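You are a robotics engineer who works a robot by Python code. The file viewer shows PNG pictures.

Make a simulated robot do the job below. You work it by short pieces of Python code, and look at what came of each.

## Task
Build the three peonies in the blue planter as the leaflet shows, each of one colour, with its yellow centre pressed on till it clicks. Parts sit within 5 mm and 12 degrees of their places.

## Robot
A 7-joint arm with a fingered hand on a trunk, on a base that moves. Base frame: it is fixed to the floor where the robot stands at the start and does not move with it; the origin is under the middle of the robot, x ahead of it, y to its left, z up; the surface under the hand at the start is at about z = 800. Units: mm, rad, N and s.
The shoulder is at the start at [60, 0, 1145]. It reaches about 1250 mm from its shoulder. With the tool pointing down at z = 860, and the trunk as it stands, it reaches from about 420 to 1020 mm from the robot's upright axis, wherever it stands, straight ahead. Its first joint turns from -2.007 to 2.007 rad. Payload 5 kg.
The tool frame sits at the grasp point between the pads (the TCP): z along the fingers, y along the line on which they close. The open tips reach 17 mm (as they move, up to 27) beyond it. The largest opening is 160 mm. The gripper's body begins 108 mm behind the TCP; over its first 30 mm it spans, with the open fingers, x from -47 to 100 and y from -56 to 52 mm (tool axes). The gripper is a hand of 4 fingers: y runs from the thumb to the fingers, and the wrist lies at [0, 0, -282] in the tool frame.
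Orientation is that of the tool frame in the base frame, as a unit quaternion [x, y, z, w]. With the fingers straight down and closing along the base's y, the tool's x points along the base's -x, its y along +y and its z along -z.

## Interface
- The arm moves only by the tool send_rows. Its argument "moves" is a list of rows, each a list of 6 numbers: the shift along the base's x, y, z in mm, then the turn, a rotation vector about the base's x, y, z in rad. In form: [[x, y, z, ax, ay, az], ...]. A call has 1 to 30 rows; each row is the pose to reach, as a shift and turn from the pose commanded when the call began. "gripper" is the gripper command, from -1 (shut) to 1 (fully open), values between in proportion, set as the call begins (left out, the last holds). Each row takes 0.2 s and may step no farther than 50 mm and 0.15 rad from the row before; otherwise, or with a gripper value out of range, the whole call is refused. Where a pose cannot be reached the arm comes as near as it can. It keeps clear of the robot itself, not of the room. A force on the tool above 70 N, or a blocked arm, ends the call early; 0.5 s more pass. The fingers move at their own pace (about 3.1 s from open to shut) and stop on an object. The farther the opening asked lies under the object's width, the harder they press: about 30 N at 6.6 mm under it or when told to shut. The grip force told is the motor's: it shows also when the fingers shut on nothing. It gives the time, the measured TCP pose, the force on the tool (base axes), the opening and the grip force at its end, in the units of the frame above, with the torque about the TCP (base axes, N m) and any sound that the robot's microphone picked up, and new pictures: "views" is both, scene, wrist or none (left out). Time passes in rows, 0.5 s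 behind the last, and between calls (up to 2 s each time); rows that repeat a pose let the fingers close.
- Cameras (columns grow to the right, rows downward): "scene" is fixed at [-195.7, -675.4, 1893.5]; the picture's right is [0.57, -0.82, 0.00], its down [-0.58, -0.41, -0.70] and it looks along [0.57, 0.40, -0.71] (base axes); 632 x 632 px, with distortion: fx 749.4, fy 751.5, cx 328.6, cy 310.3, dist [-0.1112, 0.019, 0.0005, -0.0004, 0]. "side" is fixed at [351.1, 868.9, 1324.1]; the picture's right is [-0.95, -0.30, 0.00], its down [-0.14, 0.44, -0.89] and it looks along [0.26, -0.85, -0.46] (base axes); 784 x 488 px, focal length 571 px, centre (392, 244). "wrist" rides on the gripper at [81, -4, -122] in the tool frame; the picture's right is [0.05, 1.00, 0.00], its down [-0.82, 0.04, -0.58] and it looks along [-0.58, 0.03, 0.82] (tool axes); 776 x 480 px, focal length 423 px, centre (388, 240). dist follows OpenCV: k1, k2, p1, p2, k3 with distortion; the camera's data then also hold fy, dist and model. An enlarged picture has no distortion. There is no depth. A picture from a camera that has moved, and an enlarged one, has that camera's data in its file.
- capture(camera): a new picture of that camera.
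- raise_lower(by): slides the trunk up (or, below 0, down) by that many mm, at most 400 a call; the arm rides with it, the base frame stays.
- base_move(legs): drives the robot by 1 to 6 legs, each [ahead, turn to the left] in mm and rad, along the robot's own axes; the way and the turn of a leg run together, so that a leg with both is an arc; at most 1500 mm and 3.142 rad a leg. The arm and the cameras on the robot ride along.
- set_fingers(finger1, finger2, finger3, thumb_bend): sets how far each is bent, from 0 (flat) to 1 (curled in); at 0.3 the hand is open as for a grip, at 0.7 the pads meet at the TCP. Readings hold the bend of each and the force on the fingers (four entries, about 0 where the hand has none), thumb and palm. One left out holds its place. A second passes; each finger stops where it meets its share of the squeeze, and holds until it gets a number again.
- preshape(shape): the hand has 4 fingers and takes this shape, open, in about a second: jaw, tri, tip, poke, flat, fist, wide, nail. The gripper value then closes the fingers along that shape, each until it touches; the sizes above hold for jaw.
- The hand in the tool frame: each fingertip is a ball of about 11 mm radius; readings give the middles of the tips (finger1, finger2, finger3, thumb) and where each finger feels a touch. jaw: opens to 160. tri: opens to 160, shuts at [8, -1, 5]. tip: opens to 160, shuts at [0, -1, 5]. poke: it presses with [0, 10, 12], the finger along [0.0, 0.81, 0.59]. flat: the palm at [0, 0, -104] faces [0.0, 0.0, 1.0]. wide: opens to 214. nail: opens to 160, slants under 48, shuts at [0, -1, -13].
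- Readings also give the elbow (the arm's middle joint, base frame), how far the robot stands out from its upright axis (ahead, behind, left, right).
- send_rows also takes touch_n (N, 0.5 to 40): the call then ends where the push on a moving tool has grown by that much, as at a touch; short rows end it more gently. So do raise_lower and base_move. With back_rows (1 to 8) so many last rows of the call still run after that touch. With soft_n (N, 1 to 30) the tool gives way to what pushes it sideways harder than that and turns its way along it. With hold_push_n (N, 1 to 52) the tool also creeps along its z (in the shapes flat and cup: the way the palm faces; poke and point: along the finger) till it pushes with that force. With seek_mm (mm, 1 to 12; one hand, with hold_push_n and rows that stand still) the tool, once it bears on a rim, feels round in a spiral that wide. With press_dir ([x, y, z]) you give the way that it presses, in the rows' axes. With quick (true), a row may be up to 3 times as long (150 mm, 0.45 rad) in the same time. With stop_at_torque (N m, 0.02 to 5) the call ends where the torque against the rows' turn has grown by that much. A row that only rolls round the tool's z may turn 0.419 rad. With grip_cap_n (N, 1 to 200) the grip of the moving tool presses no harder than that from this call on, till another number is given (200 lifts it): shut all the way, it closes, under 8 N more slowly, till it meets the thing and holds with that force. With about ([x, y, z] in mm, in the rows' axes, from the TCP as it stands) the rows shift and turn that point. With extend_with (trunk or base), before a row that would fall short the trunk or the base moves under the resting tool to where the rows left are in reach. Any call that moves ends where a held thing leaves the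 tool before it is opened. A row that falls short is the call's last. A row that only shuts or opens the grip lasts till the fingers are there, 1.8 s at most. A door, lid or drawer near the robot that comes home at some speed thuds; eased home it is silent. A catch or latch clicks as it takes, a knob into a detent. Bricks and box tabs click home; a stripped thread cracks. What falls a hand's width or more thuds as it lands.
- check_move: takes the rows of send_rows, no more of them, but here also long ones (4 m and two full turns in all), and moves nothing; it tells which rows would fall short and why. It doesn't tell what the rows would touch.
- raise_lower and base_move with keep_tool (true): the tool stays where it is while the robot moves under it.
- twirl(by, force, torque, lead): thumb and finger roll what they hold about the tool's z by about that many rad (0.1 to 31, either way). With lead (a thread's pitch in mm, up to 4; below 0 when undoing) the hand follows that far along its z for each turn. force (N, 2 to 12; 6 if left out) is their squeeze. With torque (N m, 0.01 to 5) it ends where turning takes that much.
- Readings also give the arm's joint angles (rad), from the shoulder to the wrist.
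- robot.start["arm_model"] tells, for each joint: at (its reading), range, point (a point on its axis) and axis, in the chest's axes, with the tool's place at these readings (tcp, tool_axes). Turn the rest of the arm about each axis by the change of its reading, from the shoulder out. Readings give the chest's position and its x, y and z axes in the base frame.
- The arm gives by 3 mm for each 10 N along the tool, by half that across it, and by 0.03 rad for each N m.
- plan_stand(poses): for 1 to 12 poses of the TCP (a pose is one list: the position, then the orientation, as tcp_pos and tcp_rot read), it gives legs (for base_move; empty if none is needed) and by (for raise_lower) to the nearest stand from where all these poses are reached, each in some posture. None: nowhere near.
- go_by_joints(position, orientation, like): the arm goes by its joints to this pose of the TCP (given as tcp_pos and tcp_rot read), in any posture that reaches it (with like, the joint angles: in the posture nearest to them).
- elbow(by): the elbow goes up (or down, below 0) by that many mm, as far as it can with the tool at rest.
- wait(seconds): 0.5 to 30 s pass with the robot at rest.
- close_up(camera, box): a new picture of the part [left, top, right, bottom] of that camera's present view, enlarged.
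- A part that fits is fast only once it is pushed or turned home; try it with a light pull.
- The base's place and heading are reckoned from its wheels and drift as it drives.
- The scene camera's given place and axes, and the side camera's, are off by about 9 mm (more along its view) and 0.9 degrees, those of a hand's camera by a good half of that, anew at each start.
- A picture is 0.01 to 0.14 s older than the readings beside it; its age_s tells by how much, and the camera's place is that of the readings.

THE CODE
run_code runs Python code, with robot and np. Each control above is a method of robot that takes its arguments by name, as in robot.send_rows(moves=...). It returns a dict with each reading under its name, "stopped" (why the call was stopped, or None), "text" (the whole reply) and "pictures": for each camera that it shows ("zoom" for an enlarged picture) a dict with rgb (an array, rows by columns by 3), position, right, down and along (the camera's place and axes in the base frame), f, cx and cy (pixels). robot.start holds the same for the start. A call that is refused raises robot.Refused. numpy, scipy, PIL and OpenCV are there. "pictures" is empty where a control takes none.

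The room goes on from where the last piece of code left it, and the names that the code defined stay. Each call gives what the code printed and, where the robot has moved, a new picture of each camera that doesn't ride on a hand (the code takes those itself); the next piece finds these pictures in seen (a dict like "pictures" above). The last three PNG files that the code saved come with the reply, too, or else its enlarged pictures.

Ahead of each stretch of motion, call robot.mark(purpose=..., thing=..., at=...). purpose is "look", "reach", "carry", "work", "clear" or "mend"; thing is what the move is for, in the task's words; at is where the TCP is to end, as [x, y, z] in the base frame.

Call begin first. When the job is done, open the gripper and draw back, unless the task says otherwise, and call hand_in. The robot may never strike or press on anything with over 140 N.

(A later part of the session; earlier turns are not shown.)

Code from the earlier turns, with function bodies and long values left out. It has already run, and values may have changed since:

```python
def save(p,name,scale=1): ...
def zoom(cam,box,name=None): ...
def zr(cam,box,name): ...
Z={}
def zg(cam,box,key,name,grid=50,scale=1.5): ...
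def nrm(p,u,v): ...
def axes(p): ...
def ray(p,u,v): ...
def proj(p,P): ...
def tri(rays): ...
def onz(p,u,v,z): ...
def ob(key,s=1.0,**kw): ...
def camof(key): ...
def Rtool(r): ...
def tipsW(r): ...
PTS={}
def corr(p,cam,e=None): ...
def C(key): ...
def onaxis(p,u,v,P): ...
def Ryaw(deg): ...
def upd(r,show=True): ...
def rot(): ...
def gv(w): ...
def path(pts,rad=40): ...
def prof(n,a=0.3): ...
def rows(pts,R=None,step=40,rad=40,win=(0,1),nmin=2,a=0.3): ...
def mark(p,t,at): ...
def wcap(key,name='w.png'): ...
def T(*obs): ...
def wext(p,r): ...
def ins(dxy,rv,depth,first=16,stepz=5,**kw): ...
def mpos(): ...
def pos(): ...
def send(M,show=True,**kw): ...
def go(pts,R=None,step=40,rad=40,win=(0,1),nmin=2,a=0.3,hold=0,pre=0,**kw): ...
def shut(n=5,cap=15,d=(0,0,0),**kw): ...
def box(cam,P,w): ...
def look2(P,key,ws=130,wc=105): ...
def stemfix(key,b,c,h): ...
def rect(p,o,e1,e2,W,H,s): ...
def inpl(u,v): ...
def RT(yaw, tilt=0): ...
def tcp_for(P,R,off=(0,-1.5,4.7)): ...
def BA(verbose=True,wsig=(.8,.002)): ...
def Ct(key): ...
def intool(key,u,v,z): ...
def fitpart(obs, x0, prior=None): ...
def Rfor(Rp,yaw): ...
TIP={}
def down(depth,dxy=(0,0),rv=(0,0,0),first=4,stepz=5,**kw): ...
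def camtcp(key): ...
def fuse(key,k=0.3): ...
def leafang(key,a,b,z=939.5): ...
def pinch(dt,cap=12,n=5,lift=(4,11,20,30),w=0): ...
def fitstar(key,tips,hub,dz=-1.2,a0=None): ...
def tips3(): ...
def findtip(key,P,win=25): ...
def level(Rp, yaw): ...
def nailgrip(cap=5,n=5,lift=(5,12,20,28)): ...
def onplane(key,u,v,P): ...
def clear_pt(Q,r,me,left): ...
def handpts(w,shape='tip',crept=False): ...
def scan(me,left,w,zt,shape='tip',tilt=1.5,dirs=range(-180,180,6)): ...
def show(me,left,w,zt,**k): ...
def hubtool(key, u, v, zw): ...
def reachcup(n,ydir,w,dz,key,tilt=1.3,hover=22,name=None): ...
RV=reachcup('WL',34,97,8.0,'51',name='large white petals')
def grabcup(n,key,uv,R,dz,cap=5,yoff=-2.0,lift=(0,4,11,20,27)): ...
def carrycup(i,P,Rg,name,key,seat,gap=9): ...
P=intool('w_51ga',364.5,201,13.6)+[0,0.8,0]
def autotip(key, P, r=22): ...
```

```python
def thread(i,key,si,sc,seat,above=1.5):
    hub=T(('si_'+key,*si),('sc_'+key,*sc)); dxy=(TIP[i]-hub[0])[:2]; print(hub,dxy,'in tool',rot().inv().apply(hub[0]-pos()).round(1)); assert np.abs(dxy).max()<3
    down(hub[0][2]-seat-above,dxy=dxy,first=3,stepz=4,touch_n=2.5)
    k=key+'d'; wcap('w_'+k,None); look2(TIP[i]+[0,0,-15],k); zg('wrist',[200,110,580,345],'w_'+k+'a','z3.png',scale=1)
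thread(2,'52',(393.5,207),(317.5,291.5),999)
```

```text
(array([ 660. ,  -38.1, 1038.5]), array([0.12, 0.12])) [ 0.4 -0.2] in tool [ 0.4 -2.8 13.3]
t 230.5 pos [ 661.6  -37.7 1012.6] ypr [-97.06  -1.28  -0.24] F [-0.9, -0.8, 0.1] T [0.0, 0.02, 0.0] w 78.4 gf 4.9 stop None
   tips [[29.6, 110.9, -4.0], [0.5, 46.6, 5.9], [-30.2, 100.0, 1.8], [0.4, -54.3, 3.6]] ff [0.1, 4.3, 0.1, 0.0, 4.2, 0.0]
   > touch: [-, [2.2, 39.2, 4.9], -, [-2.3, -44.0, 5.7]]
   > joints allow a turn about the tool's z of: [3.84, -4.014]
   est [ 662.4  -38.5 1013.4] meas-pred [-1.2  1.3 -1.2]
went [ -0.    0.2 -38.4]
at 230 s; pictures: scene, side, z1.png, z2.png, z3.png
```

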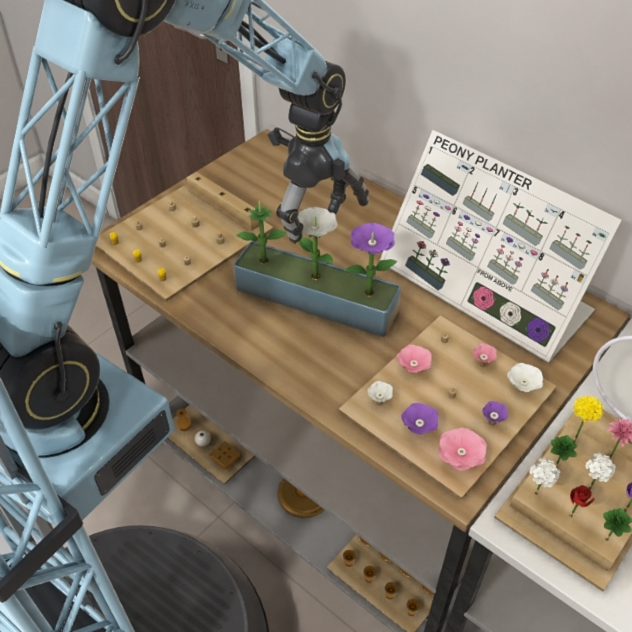

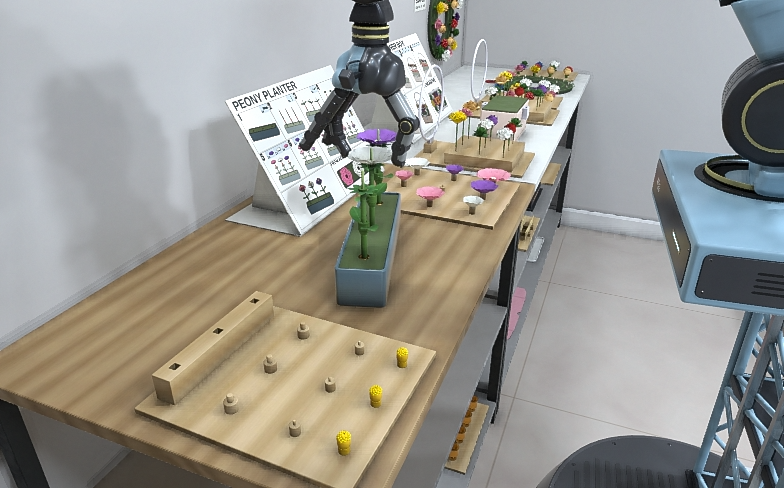

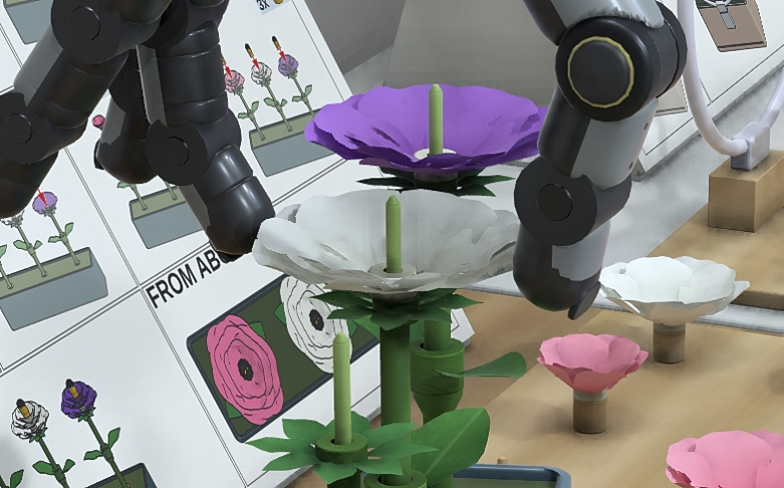

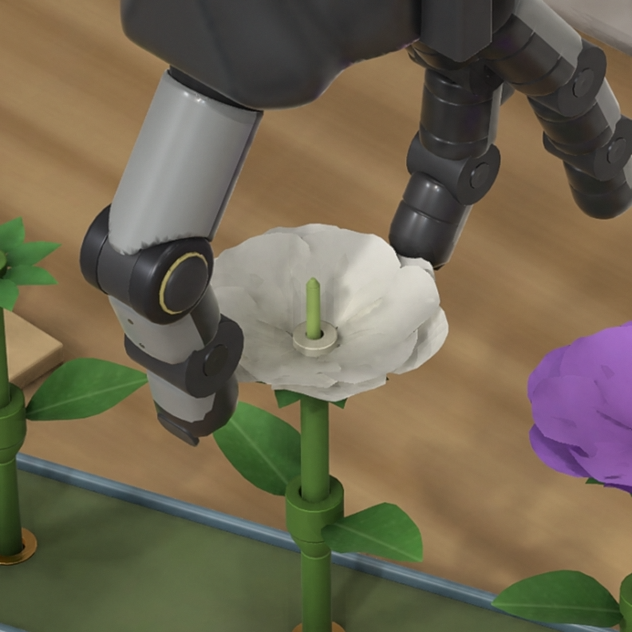

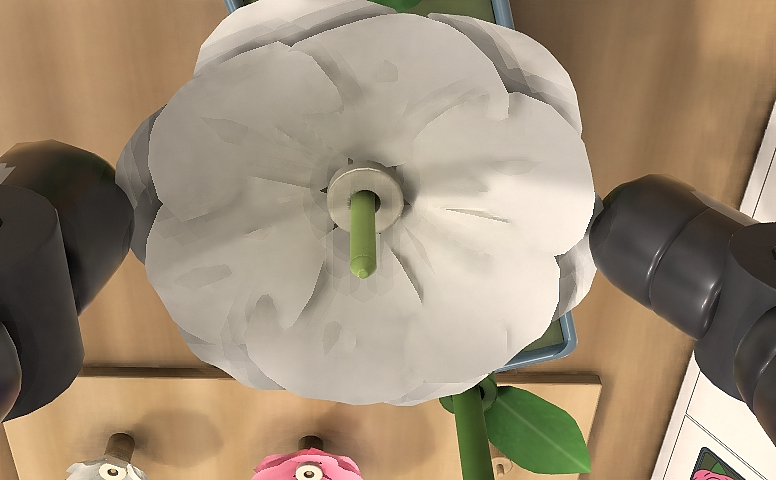

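```python
def release(w,name,zto=1062,pre=1):
    p=pos(); mark('clear',name,[p[0],p[1],zto])
    go([[p[0],p[1],zto]],pre=pre,w=w,step=25,show=False)
release(97,'large white petals')
RV=reachcup('PL',38,97,8.0,'53',name='large pink petals')
look2(TIP[1]+[12,-55,-15],'53',ws=150,wc=130)
zg('wrist',[200,80,580,315],'w_53a','z3.png',scale=1)
```

```text
t 237.1 pos [ 492.2 -465.   865.8] ypr [-52.2   -0.92   0.83] F [0.4, 0.1, -0.1] T [-0.02, 0.01, -0.02] w 96.3 gf 0.1 stop None
   tips [[30.0, 122.5, -12.8], [-0.1, 57.8, 6.2], [-30.5, 124.0, -15.1], [-0.4, -61.0, 3.4]] ff [0.1, 0.0, 0.0, 0.0, 0.1, 0.0]
   > joints allow a turn about the tool's z of: [5.411, -2.443]
   est [ 492.1 -464.2  865.7] meas-pred [ 0.3 -2.   0.2]
   fused [ 491.9 -464.1  865.9] cam [ 491.6 -464.   866.4]
[371.27211235 200.73299141]
at 237 s; pictures: scene, side, z1.png, z2.png, z3.png
```

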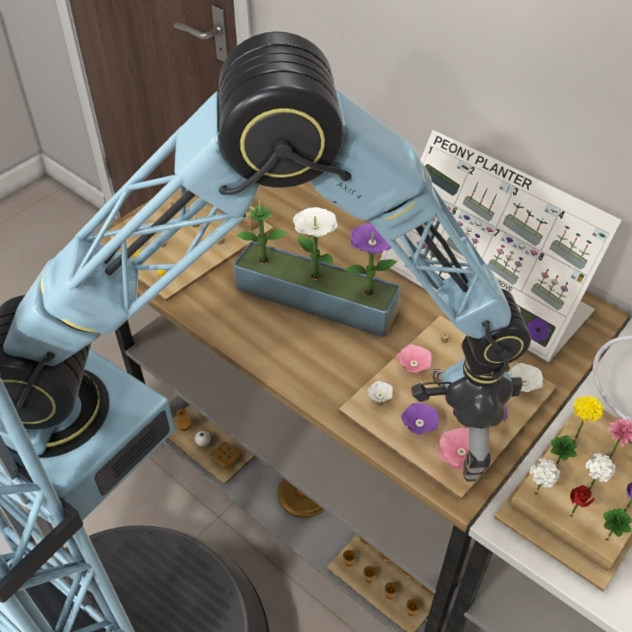

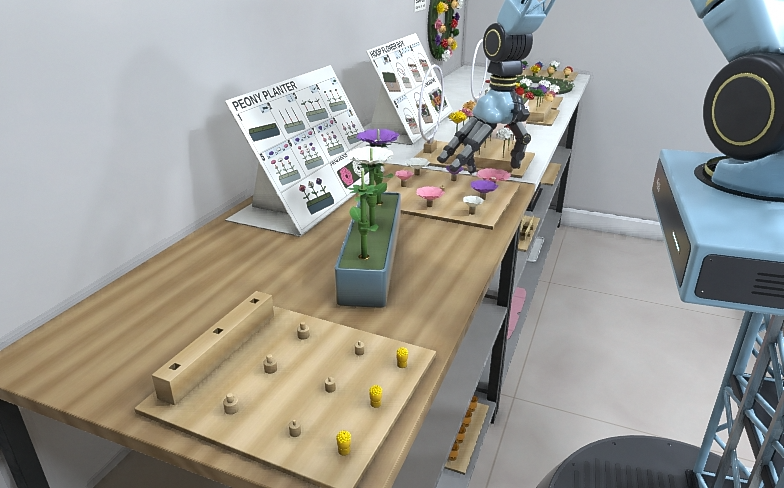

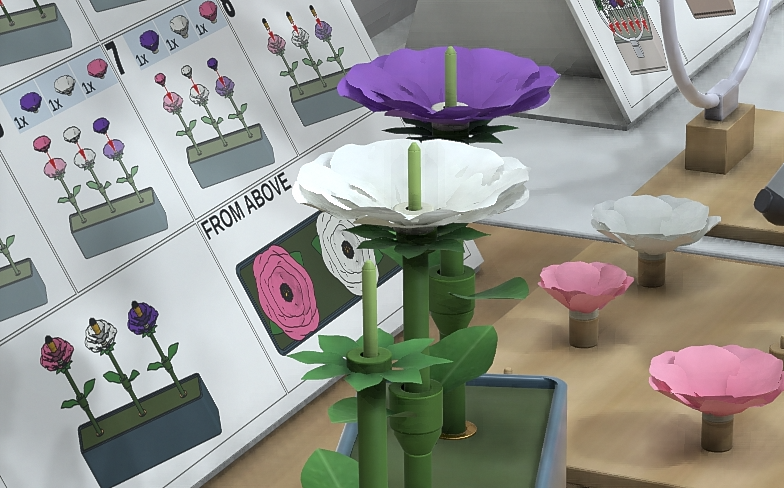

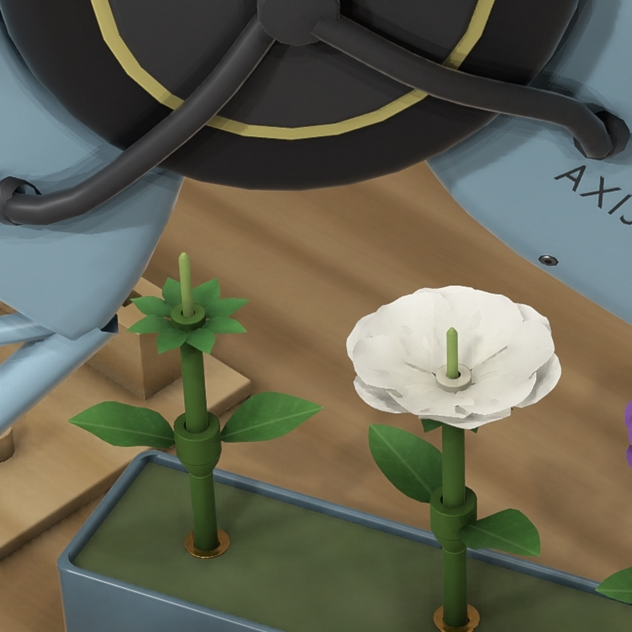

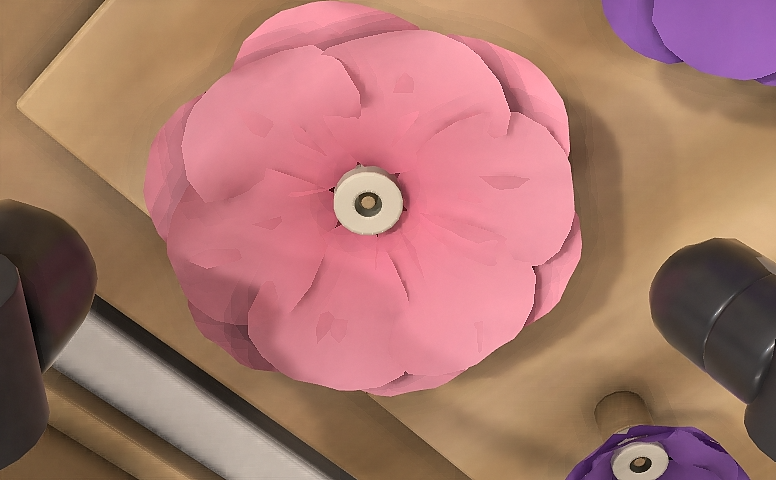

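```python
ob('w_53a',PL=(368,203),VS=(641,463))
TIP[1]=T(('si_53',369.5,261),('sc_53',184,253))[0]; TIP[2]=T(('si_53',414,142),('sc_53',451.5,326.5))[0]; print(TIP)
print(leafang('sc_53',(69,421),(322,408)),leafang('sc_53',(371,424),(541,556)))
zh=grabcup('PL','53',(368,203),RV,7.8)
```

```text
{1: array([ 636.8,   73.8, 1022.1]), 2: array([ 660.3,  -37.8, 1022.7]), 3: array([ 683.8, -150.6, 1022.5])}
(np.float64(-50.0), np.float64(102.6), array([637. ,  74.3, 939.5])) (np.float64(-103.6), np.float64(104.1), array([661.3, -37.7, 939.5]))
[ 0.5 -2.3 35.2] [ 490.3 -464.6  830.7]
t 240.2 pos [ 491.3 -462.8  870.5] ypr [-52.2   -1.02   0.78] F [-0.1, 0.1, -0.2] T [0.0, -0.02, 0.01] w 80.7 gf 4.8 stop None
   tips [[30.2, 107.1, -1.1], [0.4, 47.4, 7.3], [-29.7, 103.8, 1.4], [-0.1, -55.0, 3.2]] ff [0.1, 4.5, 0.0, 0.0, 4.3, 0.0]
   > touch: [-, [0.1, 40.3, 4.7], -, [-2.4, -44.9, 3.0]]
   > joints allow a turn about the tool's z of: [5.411, -2.443]
   est [ 491.7 -463.1  870.2] meas-pred [-0.6  0.4  0.4]
hub depth in tool 12.38532208354377
at 240 s; pictures: scene, side, z3.png
```

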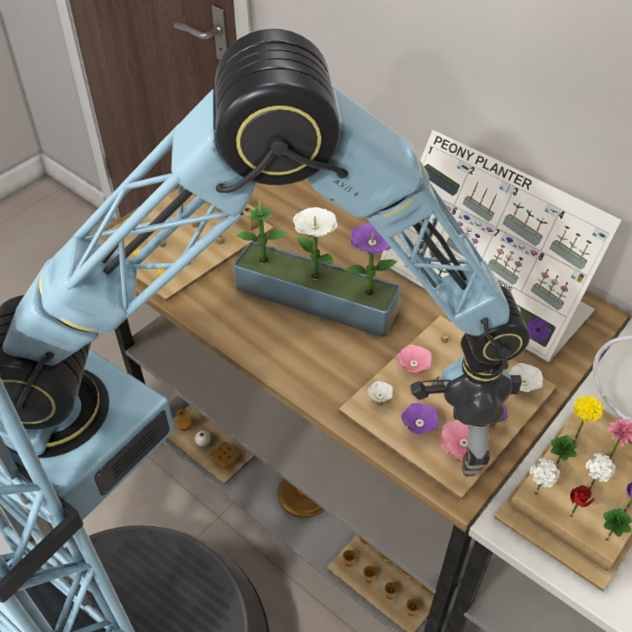

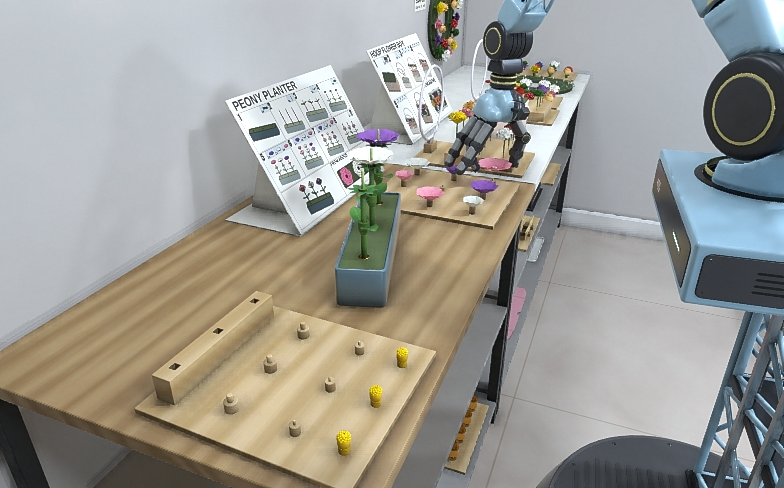

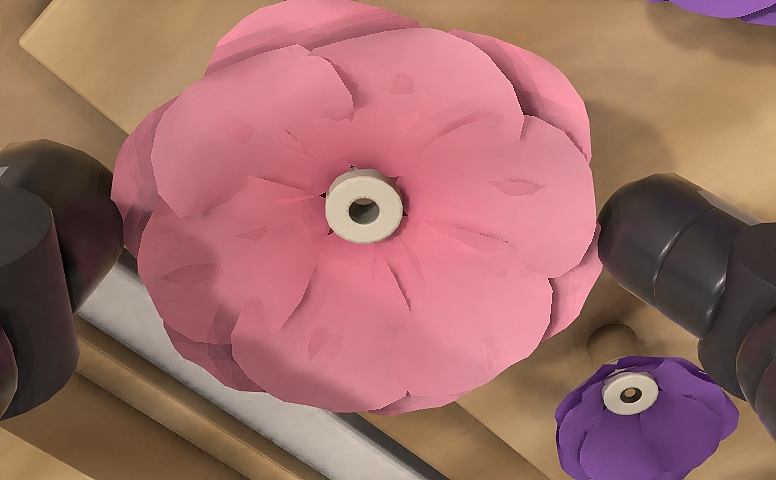

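```python
P=intool('w_53ga',364,210,11.8)+[0,0.2,0]; print(P)
carrycup(1,P,RT(-93.3,1.3),'large pink petals','54',999)
```

```text
[-1.18002186 -2.52917332 11.8       ]
t 246.7 pos [ 639.9   73.6 1050.8] ypr [-92.92  -1.29  -0.19] F [0.9, -0.2, 0.3] T [0.01, 0.03, 0.06] w 80.8 gf 5.0 stop None
   tips [[30.2, 107.1, -1.1], [0.4, 47.4, 7.3], [-30.4, 99.7, 2.1], [-0.1, -55.0, 3.2]] ff [0.0, 4.4, 0.1, 0.0, 4.2, 0.0]
   > touch: [-, [1.2, 39.8, 4.8], -, [-2.2, -44.9, 2.3]]
   > joints allow a turn about the tool's z of: [3.84, -4.189]
   est [ 639.6   74.1 1050.5] meas-pred [ 0.8 -1.2  0.8]
tip [389.75497372 260.69707424] [317.88829056 331.02307184]
hub aim [388.58176823 201.6152835 ] [314.72364849 290.29357819]
at 247 s; pictures: scene, side, z1.png, z2.png, z3.png
```

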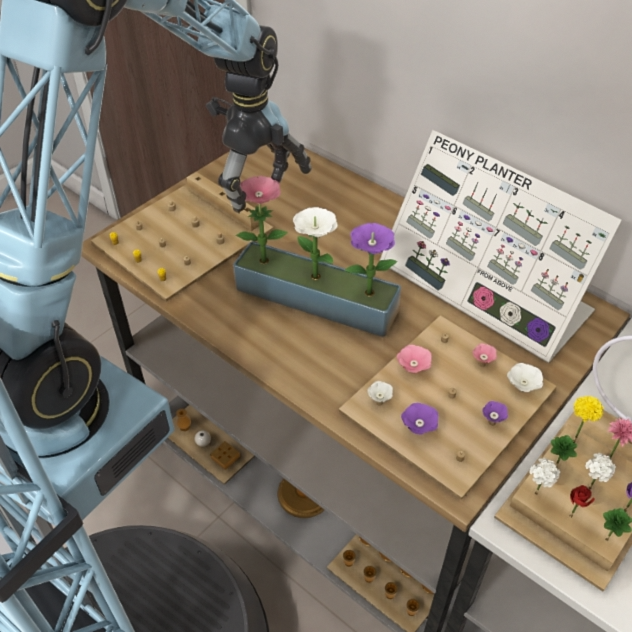

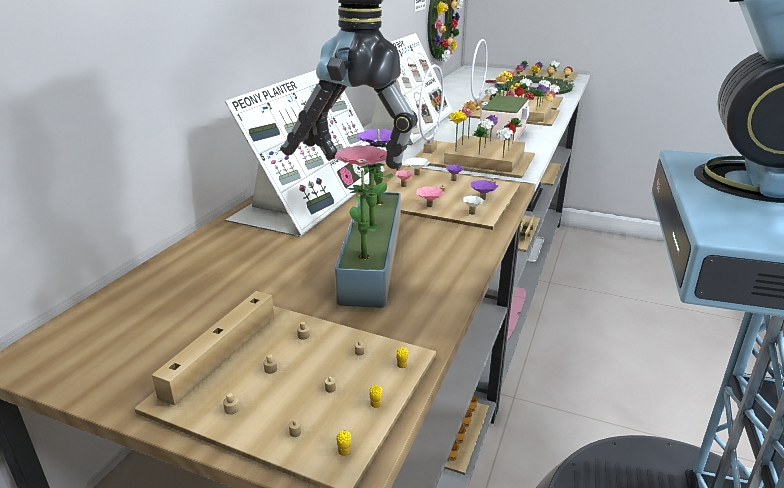

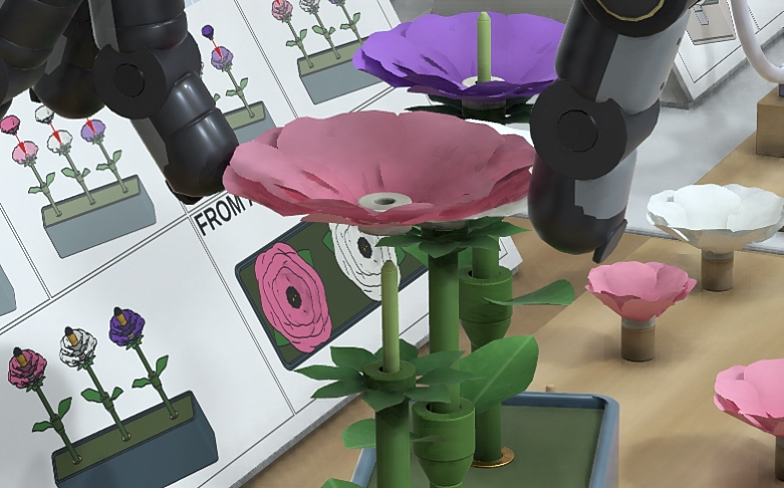

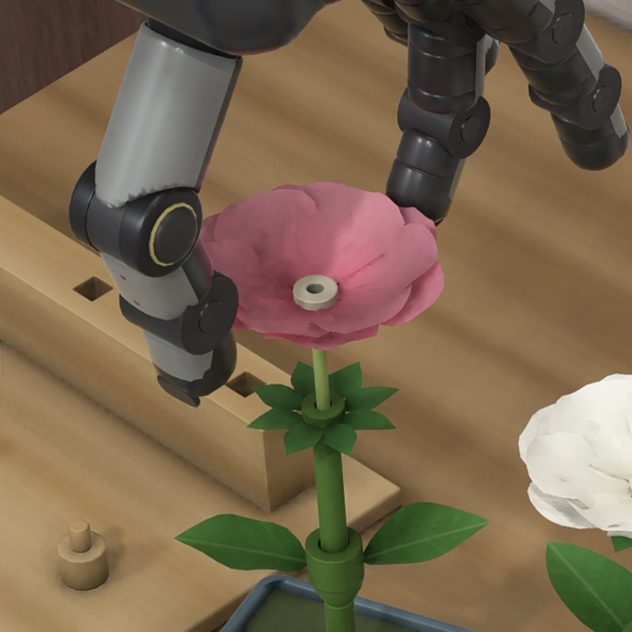

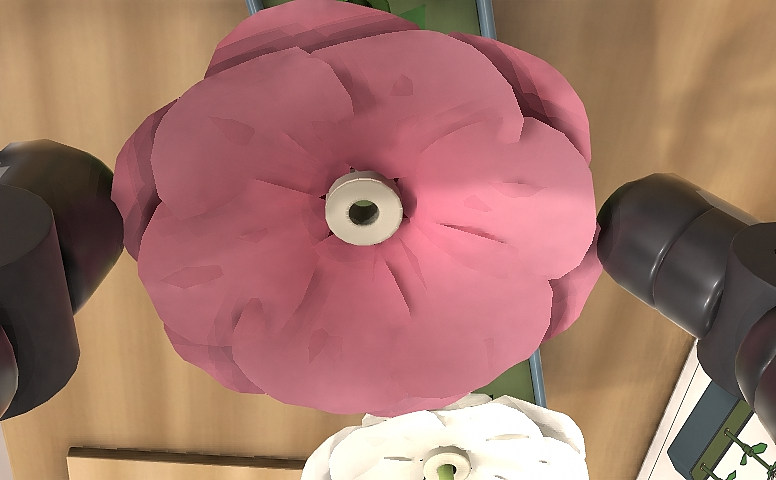

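```python
thread(1,'54',(384.5,201),(315,289),999)
```

```text
(array([ 637.6,   74.2, 1038.2]), array([0.21, 0.21])) [-0.8 -0.4] in tool [ 0.  -2.3 12.2]
t 249.2 pos [ 639.1   74.9 1012.9] ypr [-93.08  -1.29  -0.2 ] F [0.7, -0.2, -0.6] T [0.02, -0.01, -0.02] w 80.8 gf 4.9 stop None
   tips [[30.2, 107.1, -1.1], [0.4, 47.4, 7.3], [-30.4, 99.7, 2.1], [-0.1, -55.0, 3.2]] ff [0.0, 4.2, 0.0, 0.0, 4.3, 0.0]
   > touch: [-, [-0.5, 40.1, 6.3], -, [-2.1, -44.9, 1.9]]
   > joints allow a turn about the tool's z of: [3.84, -4.189]
   est [ 638.9   74.1 1012.8] meas-pred [0.3 1.2 0.1]
went [ -0.7   0.  -37.7]
at 249 s; pictures: scene, side, z1.png, z2.png, z3.png
```

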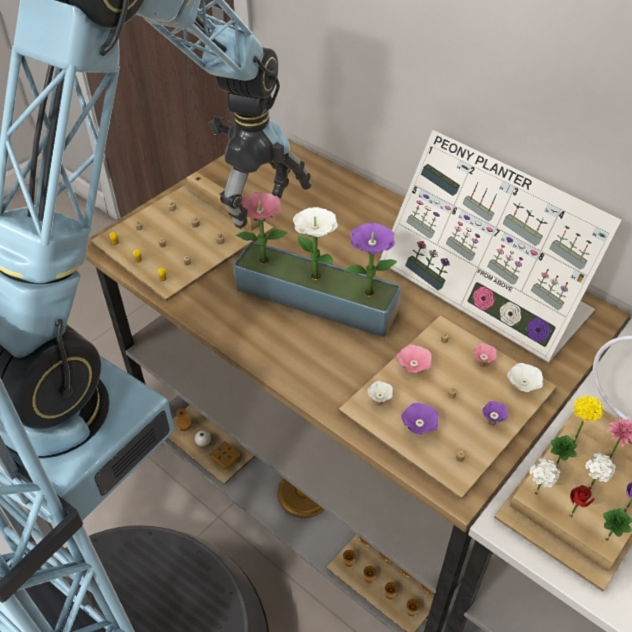

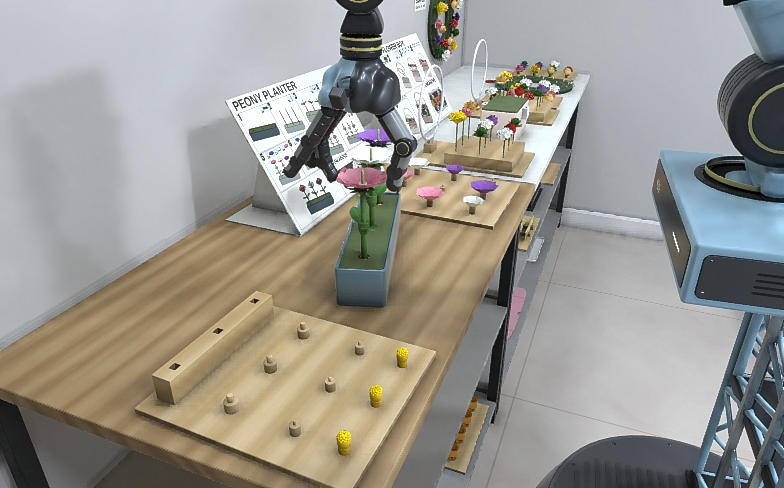

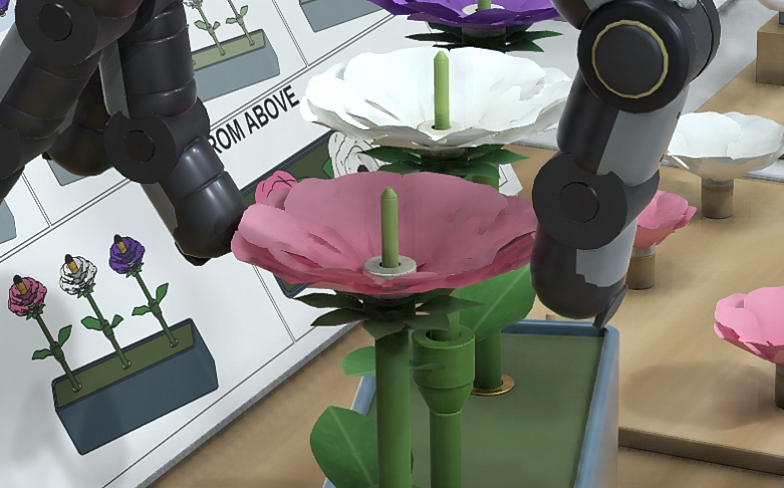

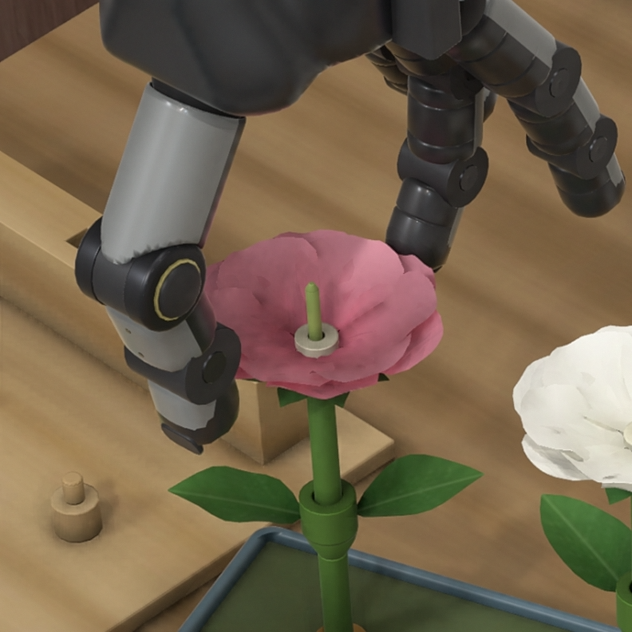

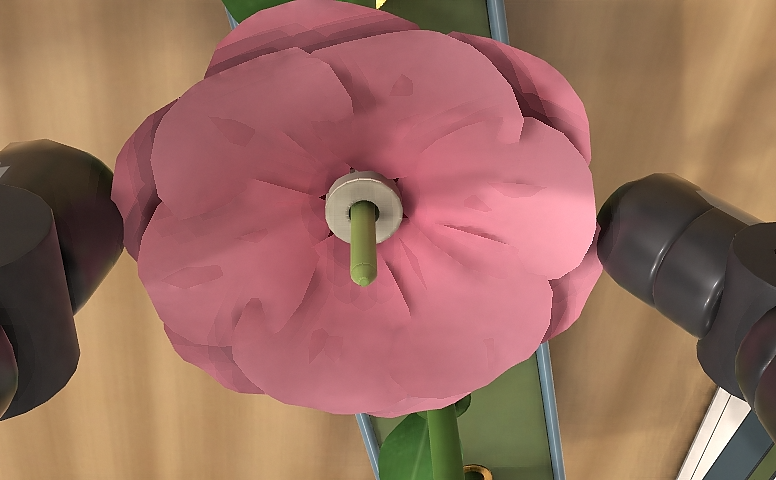

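```python
release(97,'large pink petals')
RV=reachcup('PM',-19,78,13.2,'55',tilt=1.7,name='middle pink petals')
look2(TIP[1]+[12,-55,-15],'55',ws=150,wc=130)
zg('wrist',[200,80,580,315],'w_55a','z3.png',scale=1)
```

```text
t 255.4 pos [ 611.7 -298.1  870. ] ypr [-108.81   -1.32   -0.46] F [0.9, -0.4, -1.3] T [0.03, 0.03, -0.01] w 77.6 gf 0.0 stop None
   tips [[29.8, 124.5, -15.0], [0.2, 48.9, 6.4], [-29.4, 124.2, -14.7], [0.5, -51.8, 3.4]] ff [0.0, 0.0, 0.0, 0.1, 0.0, 0.0]
   > joints allow a turn about the tool's z of: [4.014, -3.665]
   est [ 611.8 -298.6  870.2] meas-pred [-0.3  1.2 -0.6]
   fused [ 611.7 -298.4  869.7] cam [ 611.3 -298.   868.4]
[372.72699412 205.93655594]
at 255 s; pictures: scene, side, z1.png, z2.png, z3.png
```

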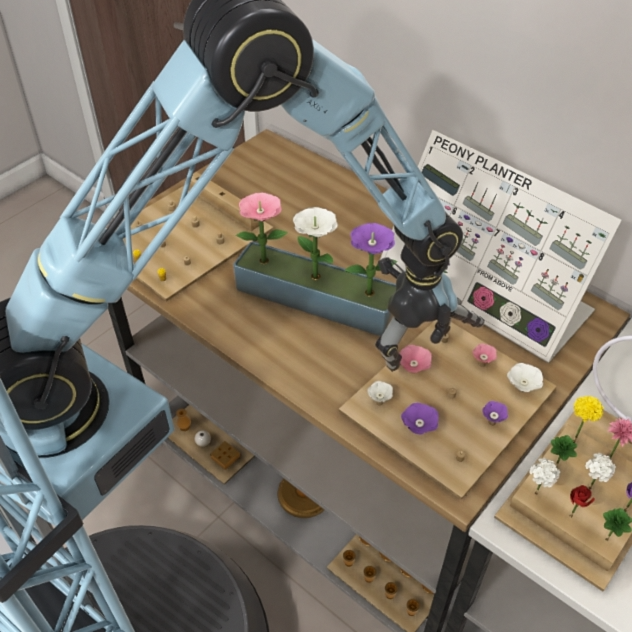

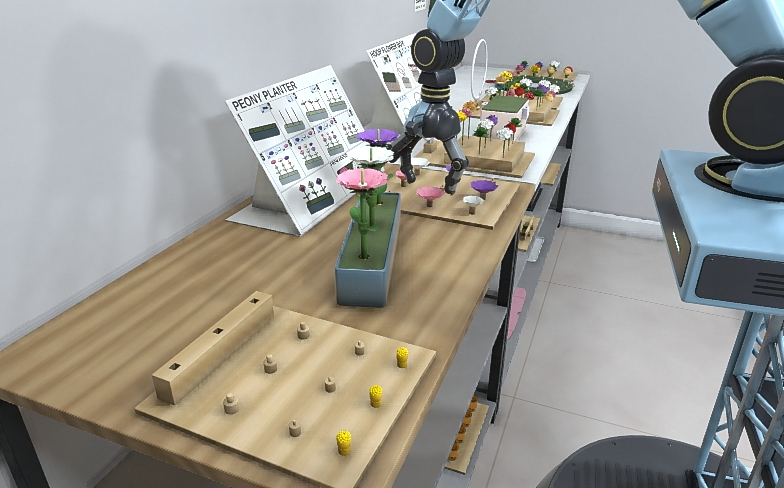

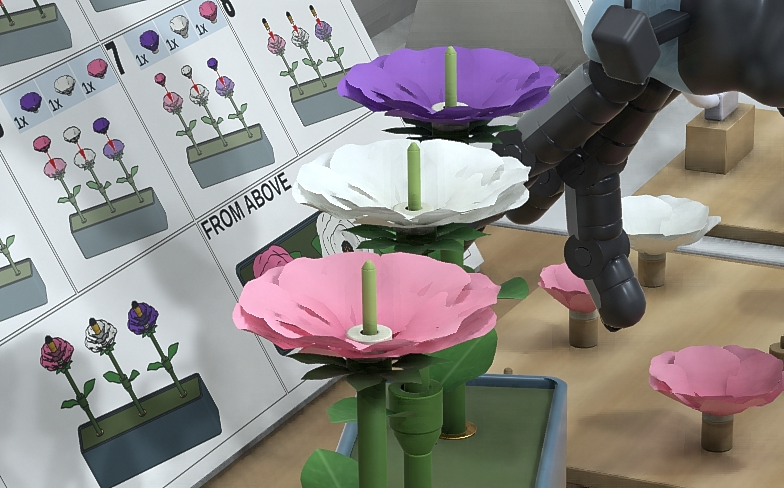

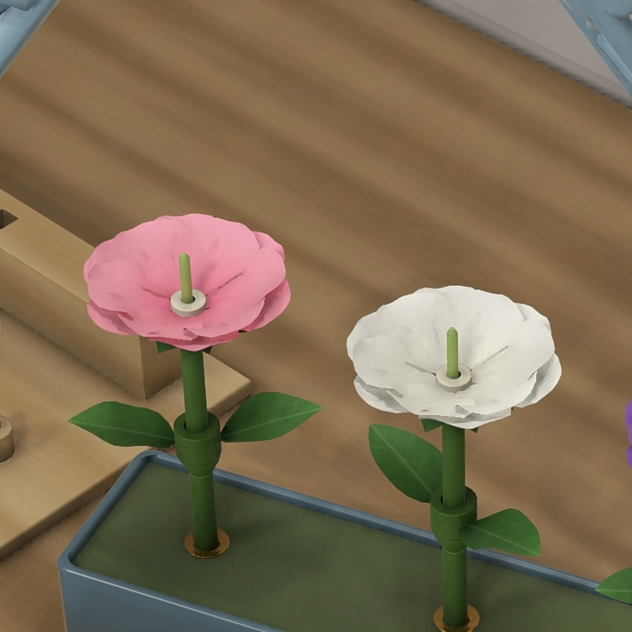

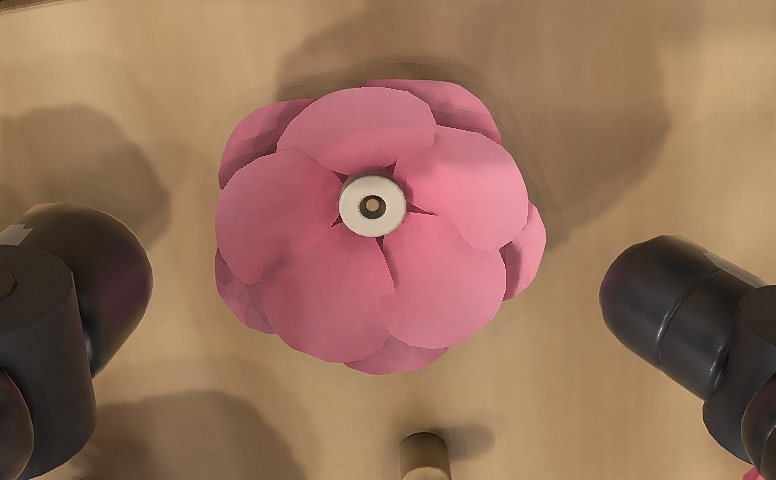

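```python
ob('w_55a',PM=(372.5,206.5))
TIP[1]=T(('si_55',368.5,261),('sc_55',184.5,253))[0]; print(TIP[1],T(('si_55',369,331),('sc_55',188,300)))
zh=grabcup('PM','55',(372.5,206.5),RV,12.8,lift=(0,4,11,20,27))
```

```text
[ 637.1   73.7 1022. ] (array([637.1,  73.6, 999.2]), array([0.38, 0.38]))
[-2.2 -1.3 39.2] [ 610.6 -300.4  830.5]
t 259.0 pos [ 613.5 -301.2  875.9] ypr [-109.23   -1.74   -0.87] F [0.0, -0.5, 0.9] T [0.05, 0.03, 0.02] w 58.2 gf 5.0 stop None
   tips [[29.8, 100.8, 0.9], [0.3, 39.2, 6.0], [-29.5, 106.2, -1.8], [-0.7, -42.8, 3.8]] ff [0.0, 4.2, 0.0, 0.0, 4.3, 0.0]
   > touch: [-, [1.4, 31.4, 7.6], -, [-1.0, -32.4, 2.5]]
   > joints allow a turn about the tool's z of: [4.014, -3.665]
   est [ 612.7 -301.4  875.5] meas-pred [1.2 0.3 0.7]
hub depth in tool 17.74517009127669
at 259 s; pictures: scene, side, z3.png
```

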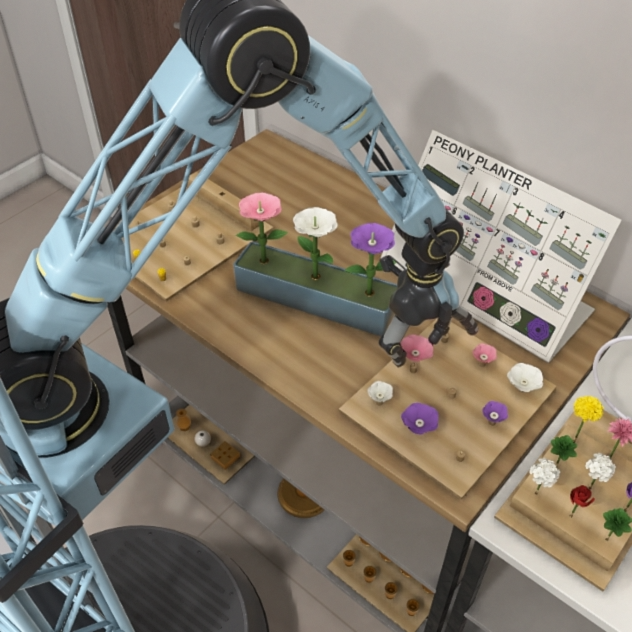

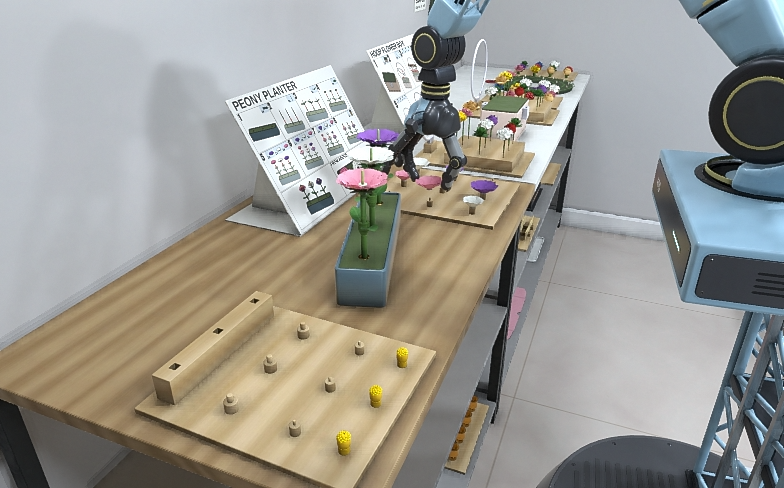

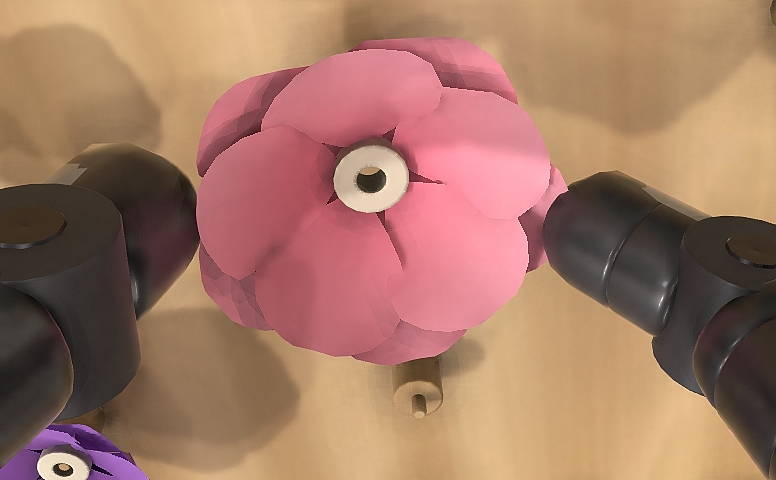

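```python
P=intool('w_55ga',371,179,18.0)+[0,0.2,0]; print(P)
carrycup(1,P,RT(-90.3,1.7),'middle pink petals','56',1006)
```

```text
[ 1.72900579 -1.4470509  18.        ]
t 263.9 pos [ 637.7   74.  1055.5] ypr [-90.32  -1.7    0.24] F [-0.2, 0.2, 0.5] T [-0.03, -0.02, 0.01] w 58.2 gf 4.7 stop None
   tips [[30.2, 100.4, 1.7], [0.3, 39.2, 6.0], [-29.3, 102.9, 0.6], [-0.7, -42.8, 3.8]] ff [0.0, 4.0, 0.0, 0.0, 4.1, 0.1]
   > touch: [-, [1.0, 31.0, 8.3], -, [-0.8, -32.5, 3.1]]
   > joints allow a turn about the tool's z of: [3.84, -4.014]
   est [ 637.8   73.2 1055.7] meas-pred [-0.3  2.  -0.5]
tip [394.79527757 260.81498082] [318.75276529 330.90858221]
hub aim [393.61433345 201.74805117] [315.59573824 290.18405159]
at 264 s; pictures: scene, side, z1.png, z2.png, z3.png
```

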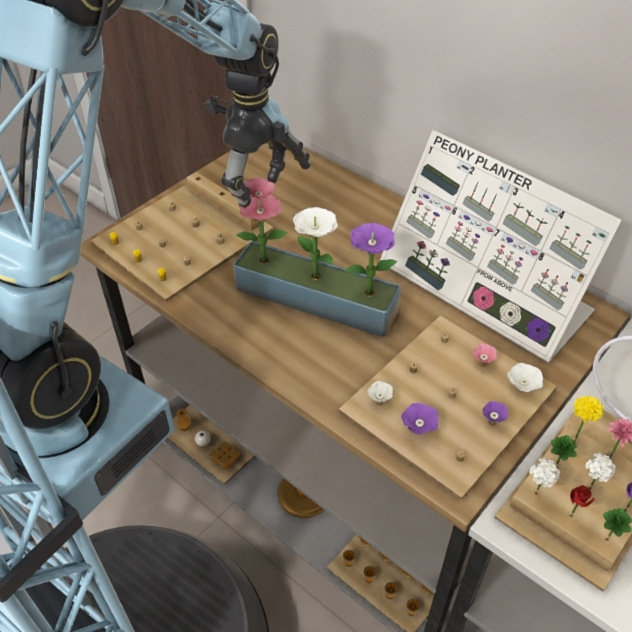

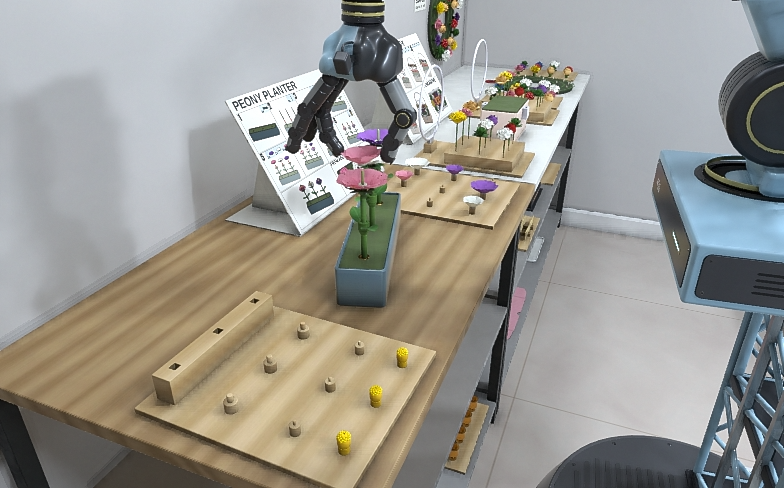

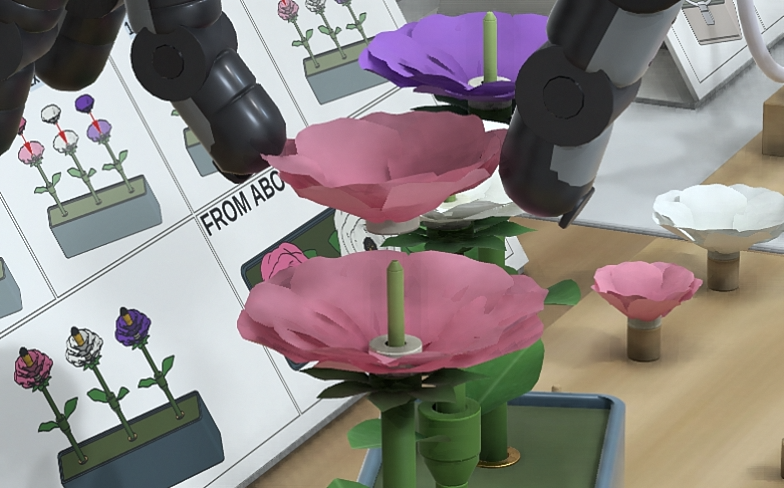

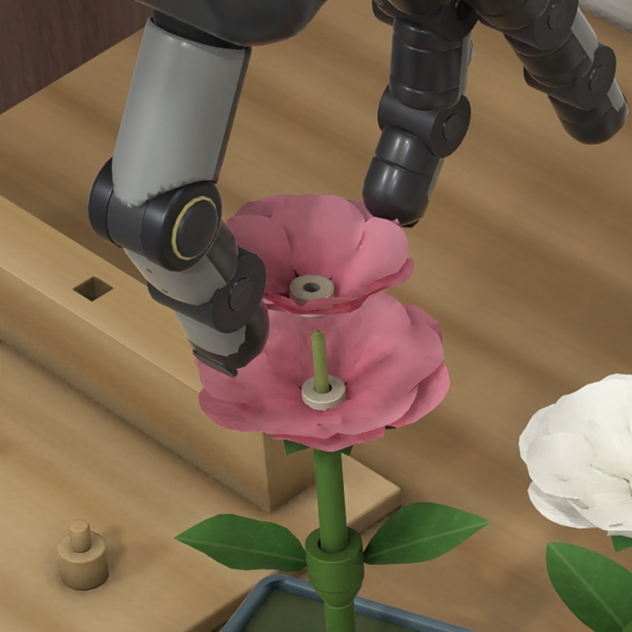

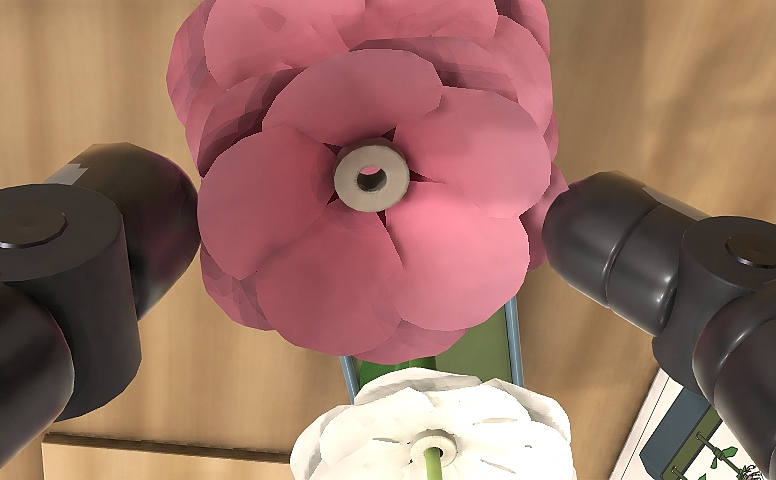

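```python
thread(1,'56',(392.5,200),(311.5,287),1006,above=3.0)
```

```text
(array([ 636.9,   75. , 1038.9]), array([0.07, 0.07])) [ 0.2 -1.3] in tool [ 1.7 -1.4 16.8]
t 265.9 pos [ 638.2   70.2 1026.7] ypr [-90.16  -1.78   0.32] F [0.0, 0.1, 2.2] T [-0.01, 0.02, 0.0] w 58.2 gf 5.4 stop None
   tips [[30.2, 100.4, 1.7], [0.3, 39.2, 6.0], [-29.3, 102.9, 0.6], [-0.7, -42.8, 3.8]] ff [0.0, 4.8, 0.0, 0.0, 5.0, 0.0]
   > touch: [-, [1.1, 31.5, 10.3], -, [-1.2, -34.1, 4.9]]
   > joints allow a turn about the tool's z of: [3.84, -4.014]
   est [ 638.1   71.3 1026.1] meas-pred [ 0.2 -1.7  0.9]
went [  0.3  -1.9 -29.6]
at 266 s; pictures: scene, side, z1.png, z2.png, z3.png
```

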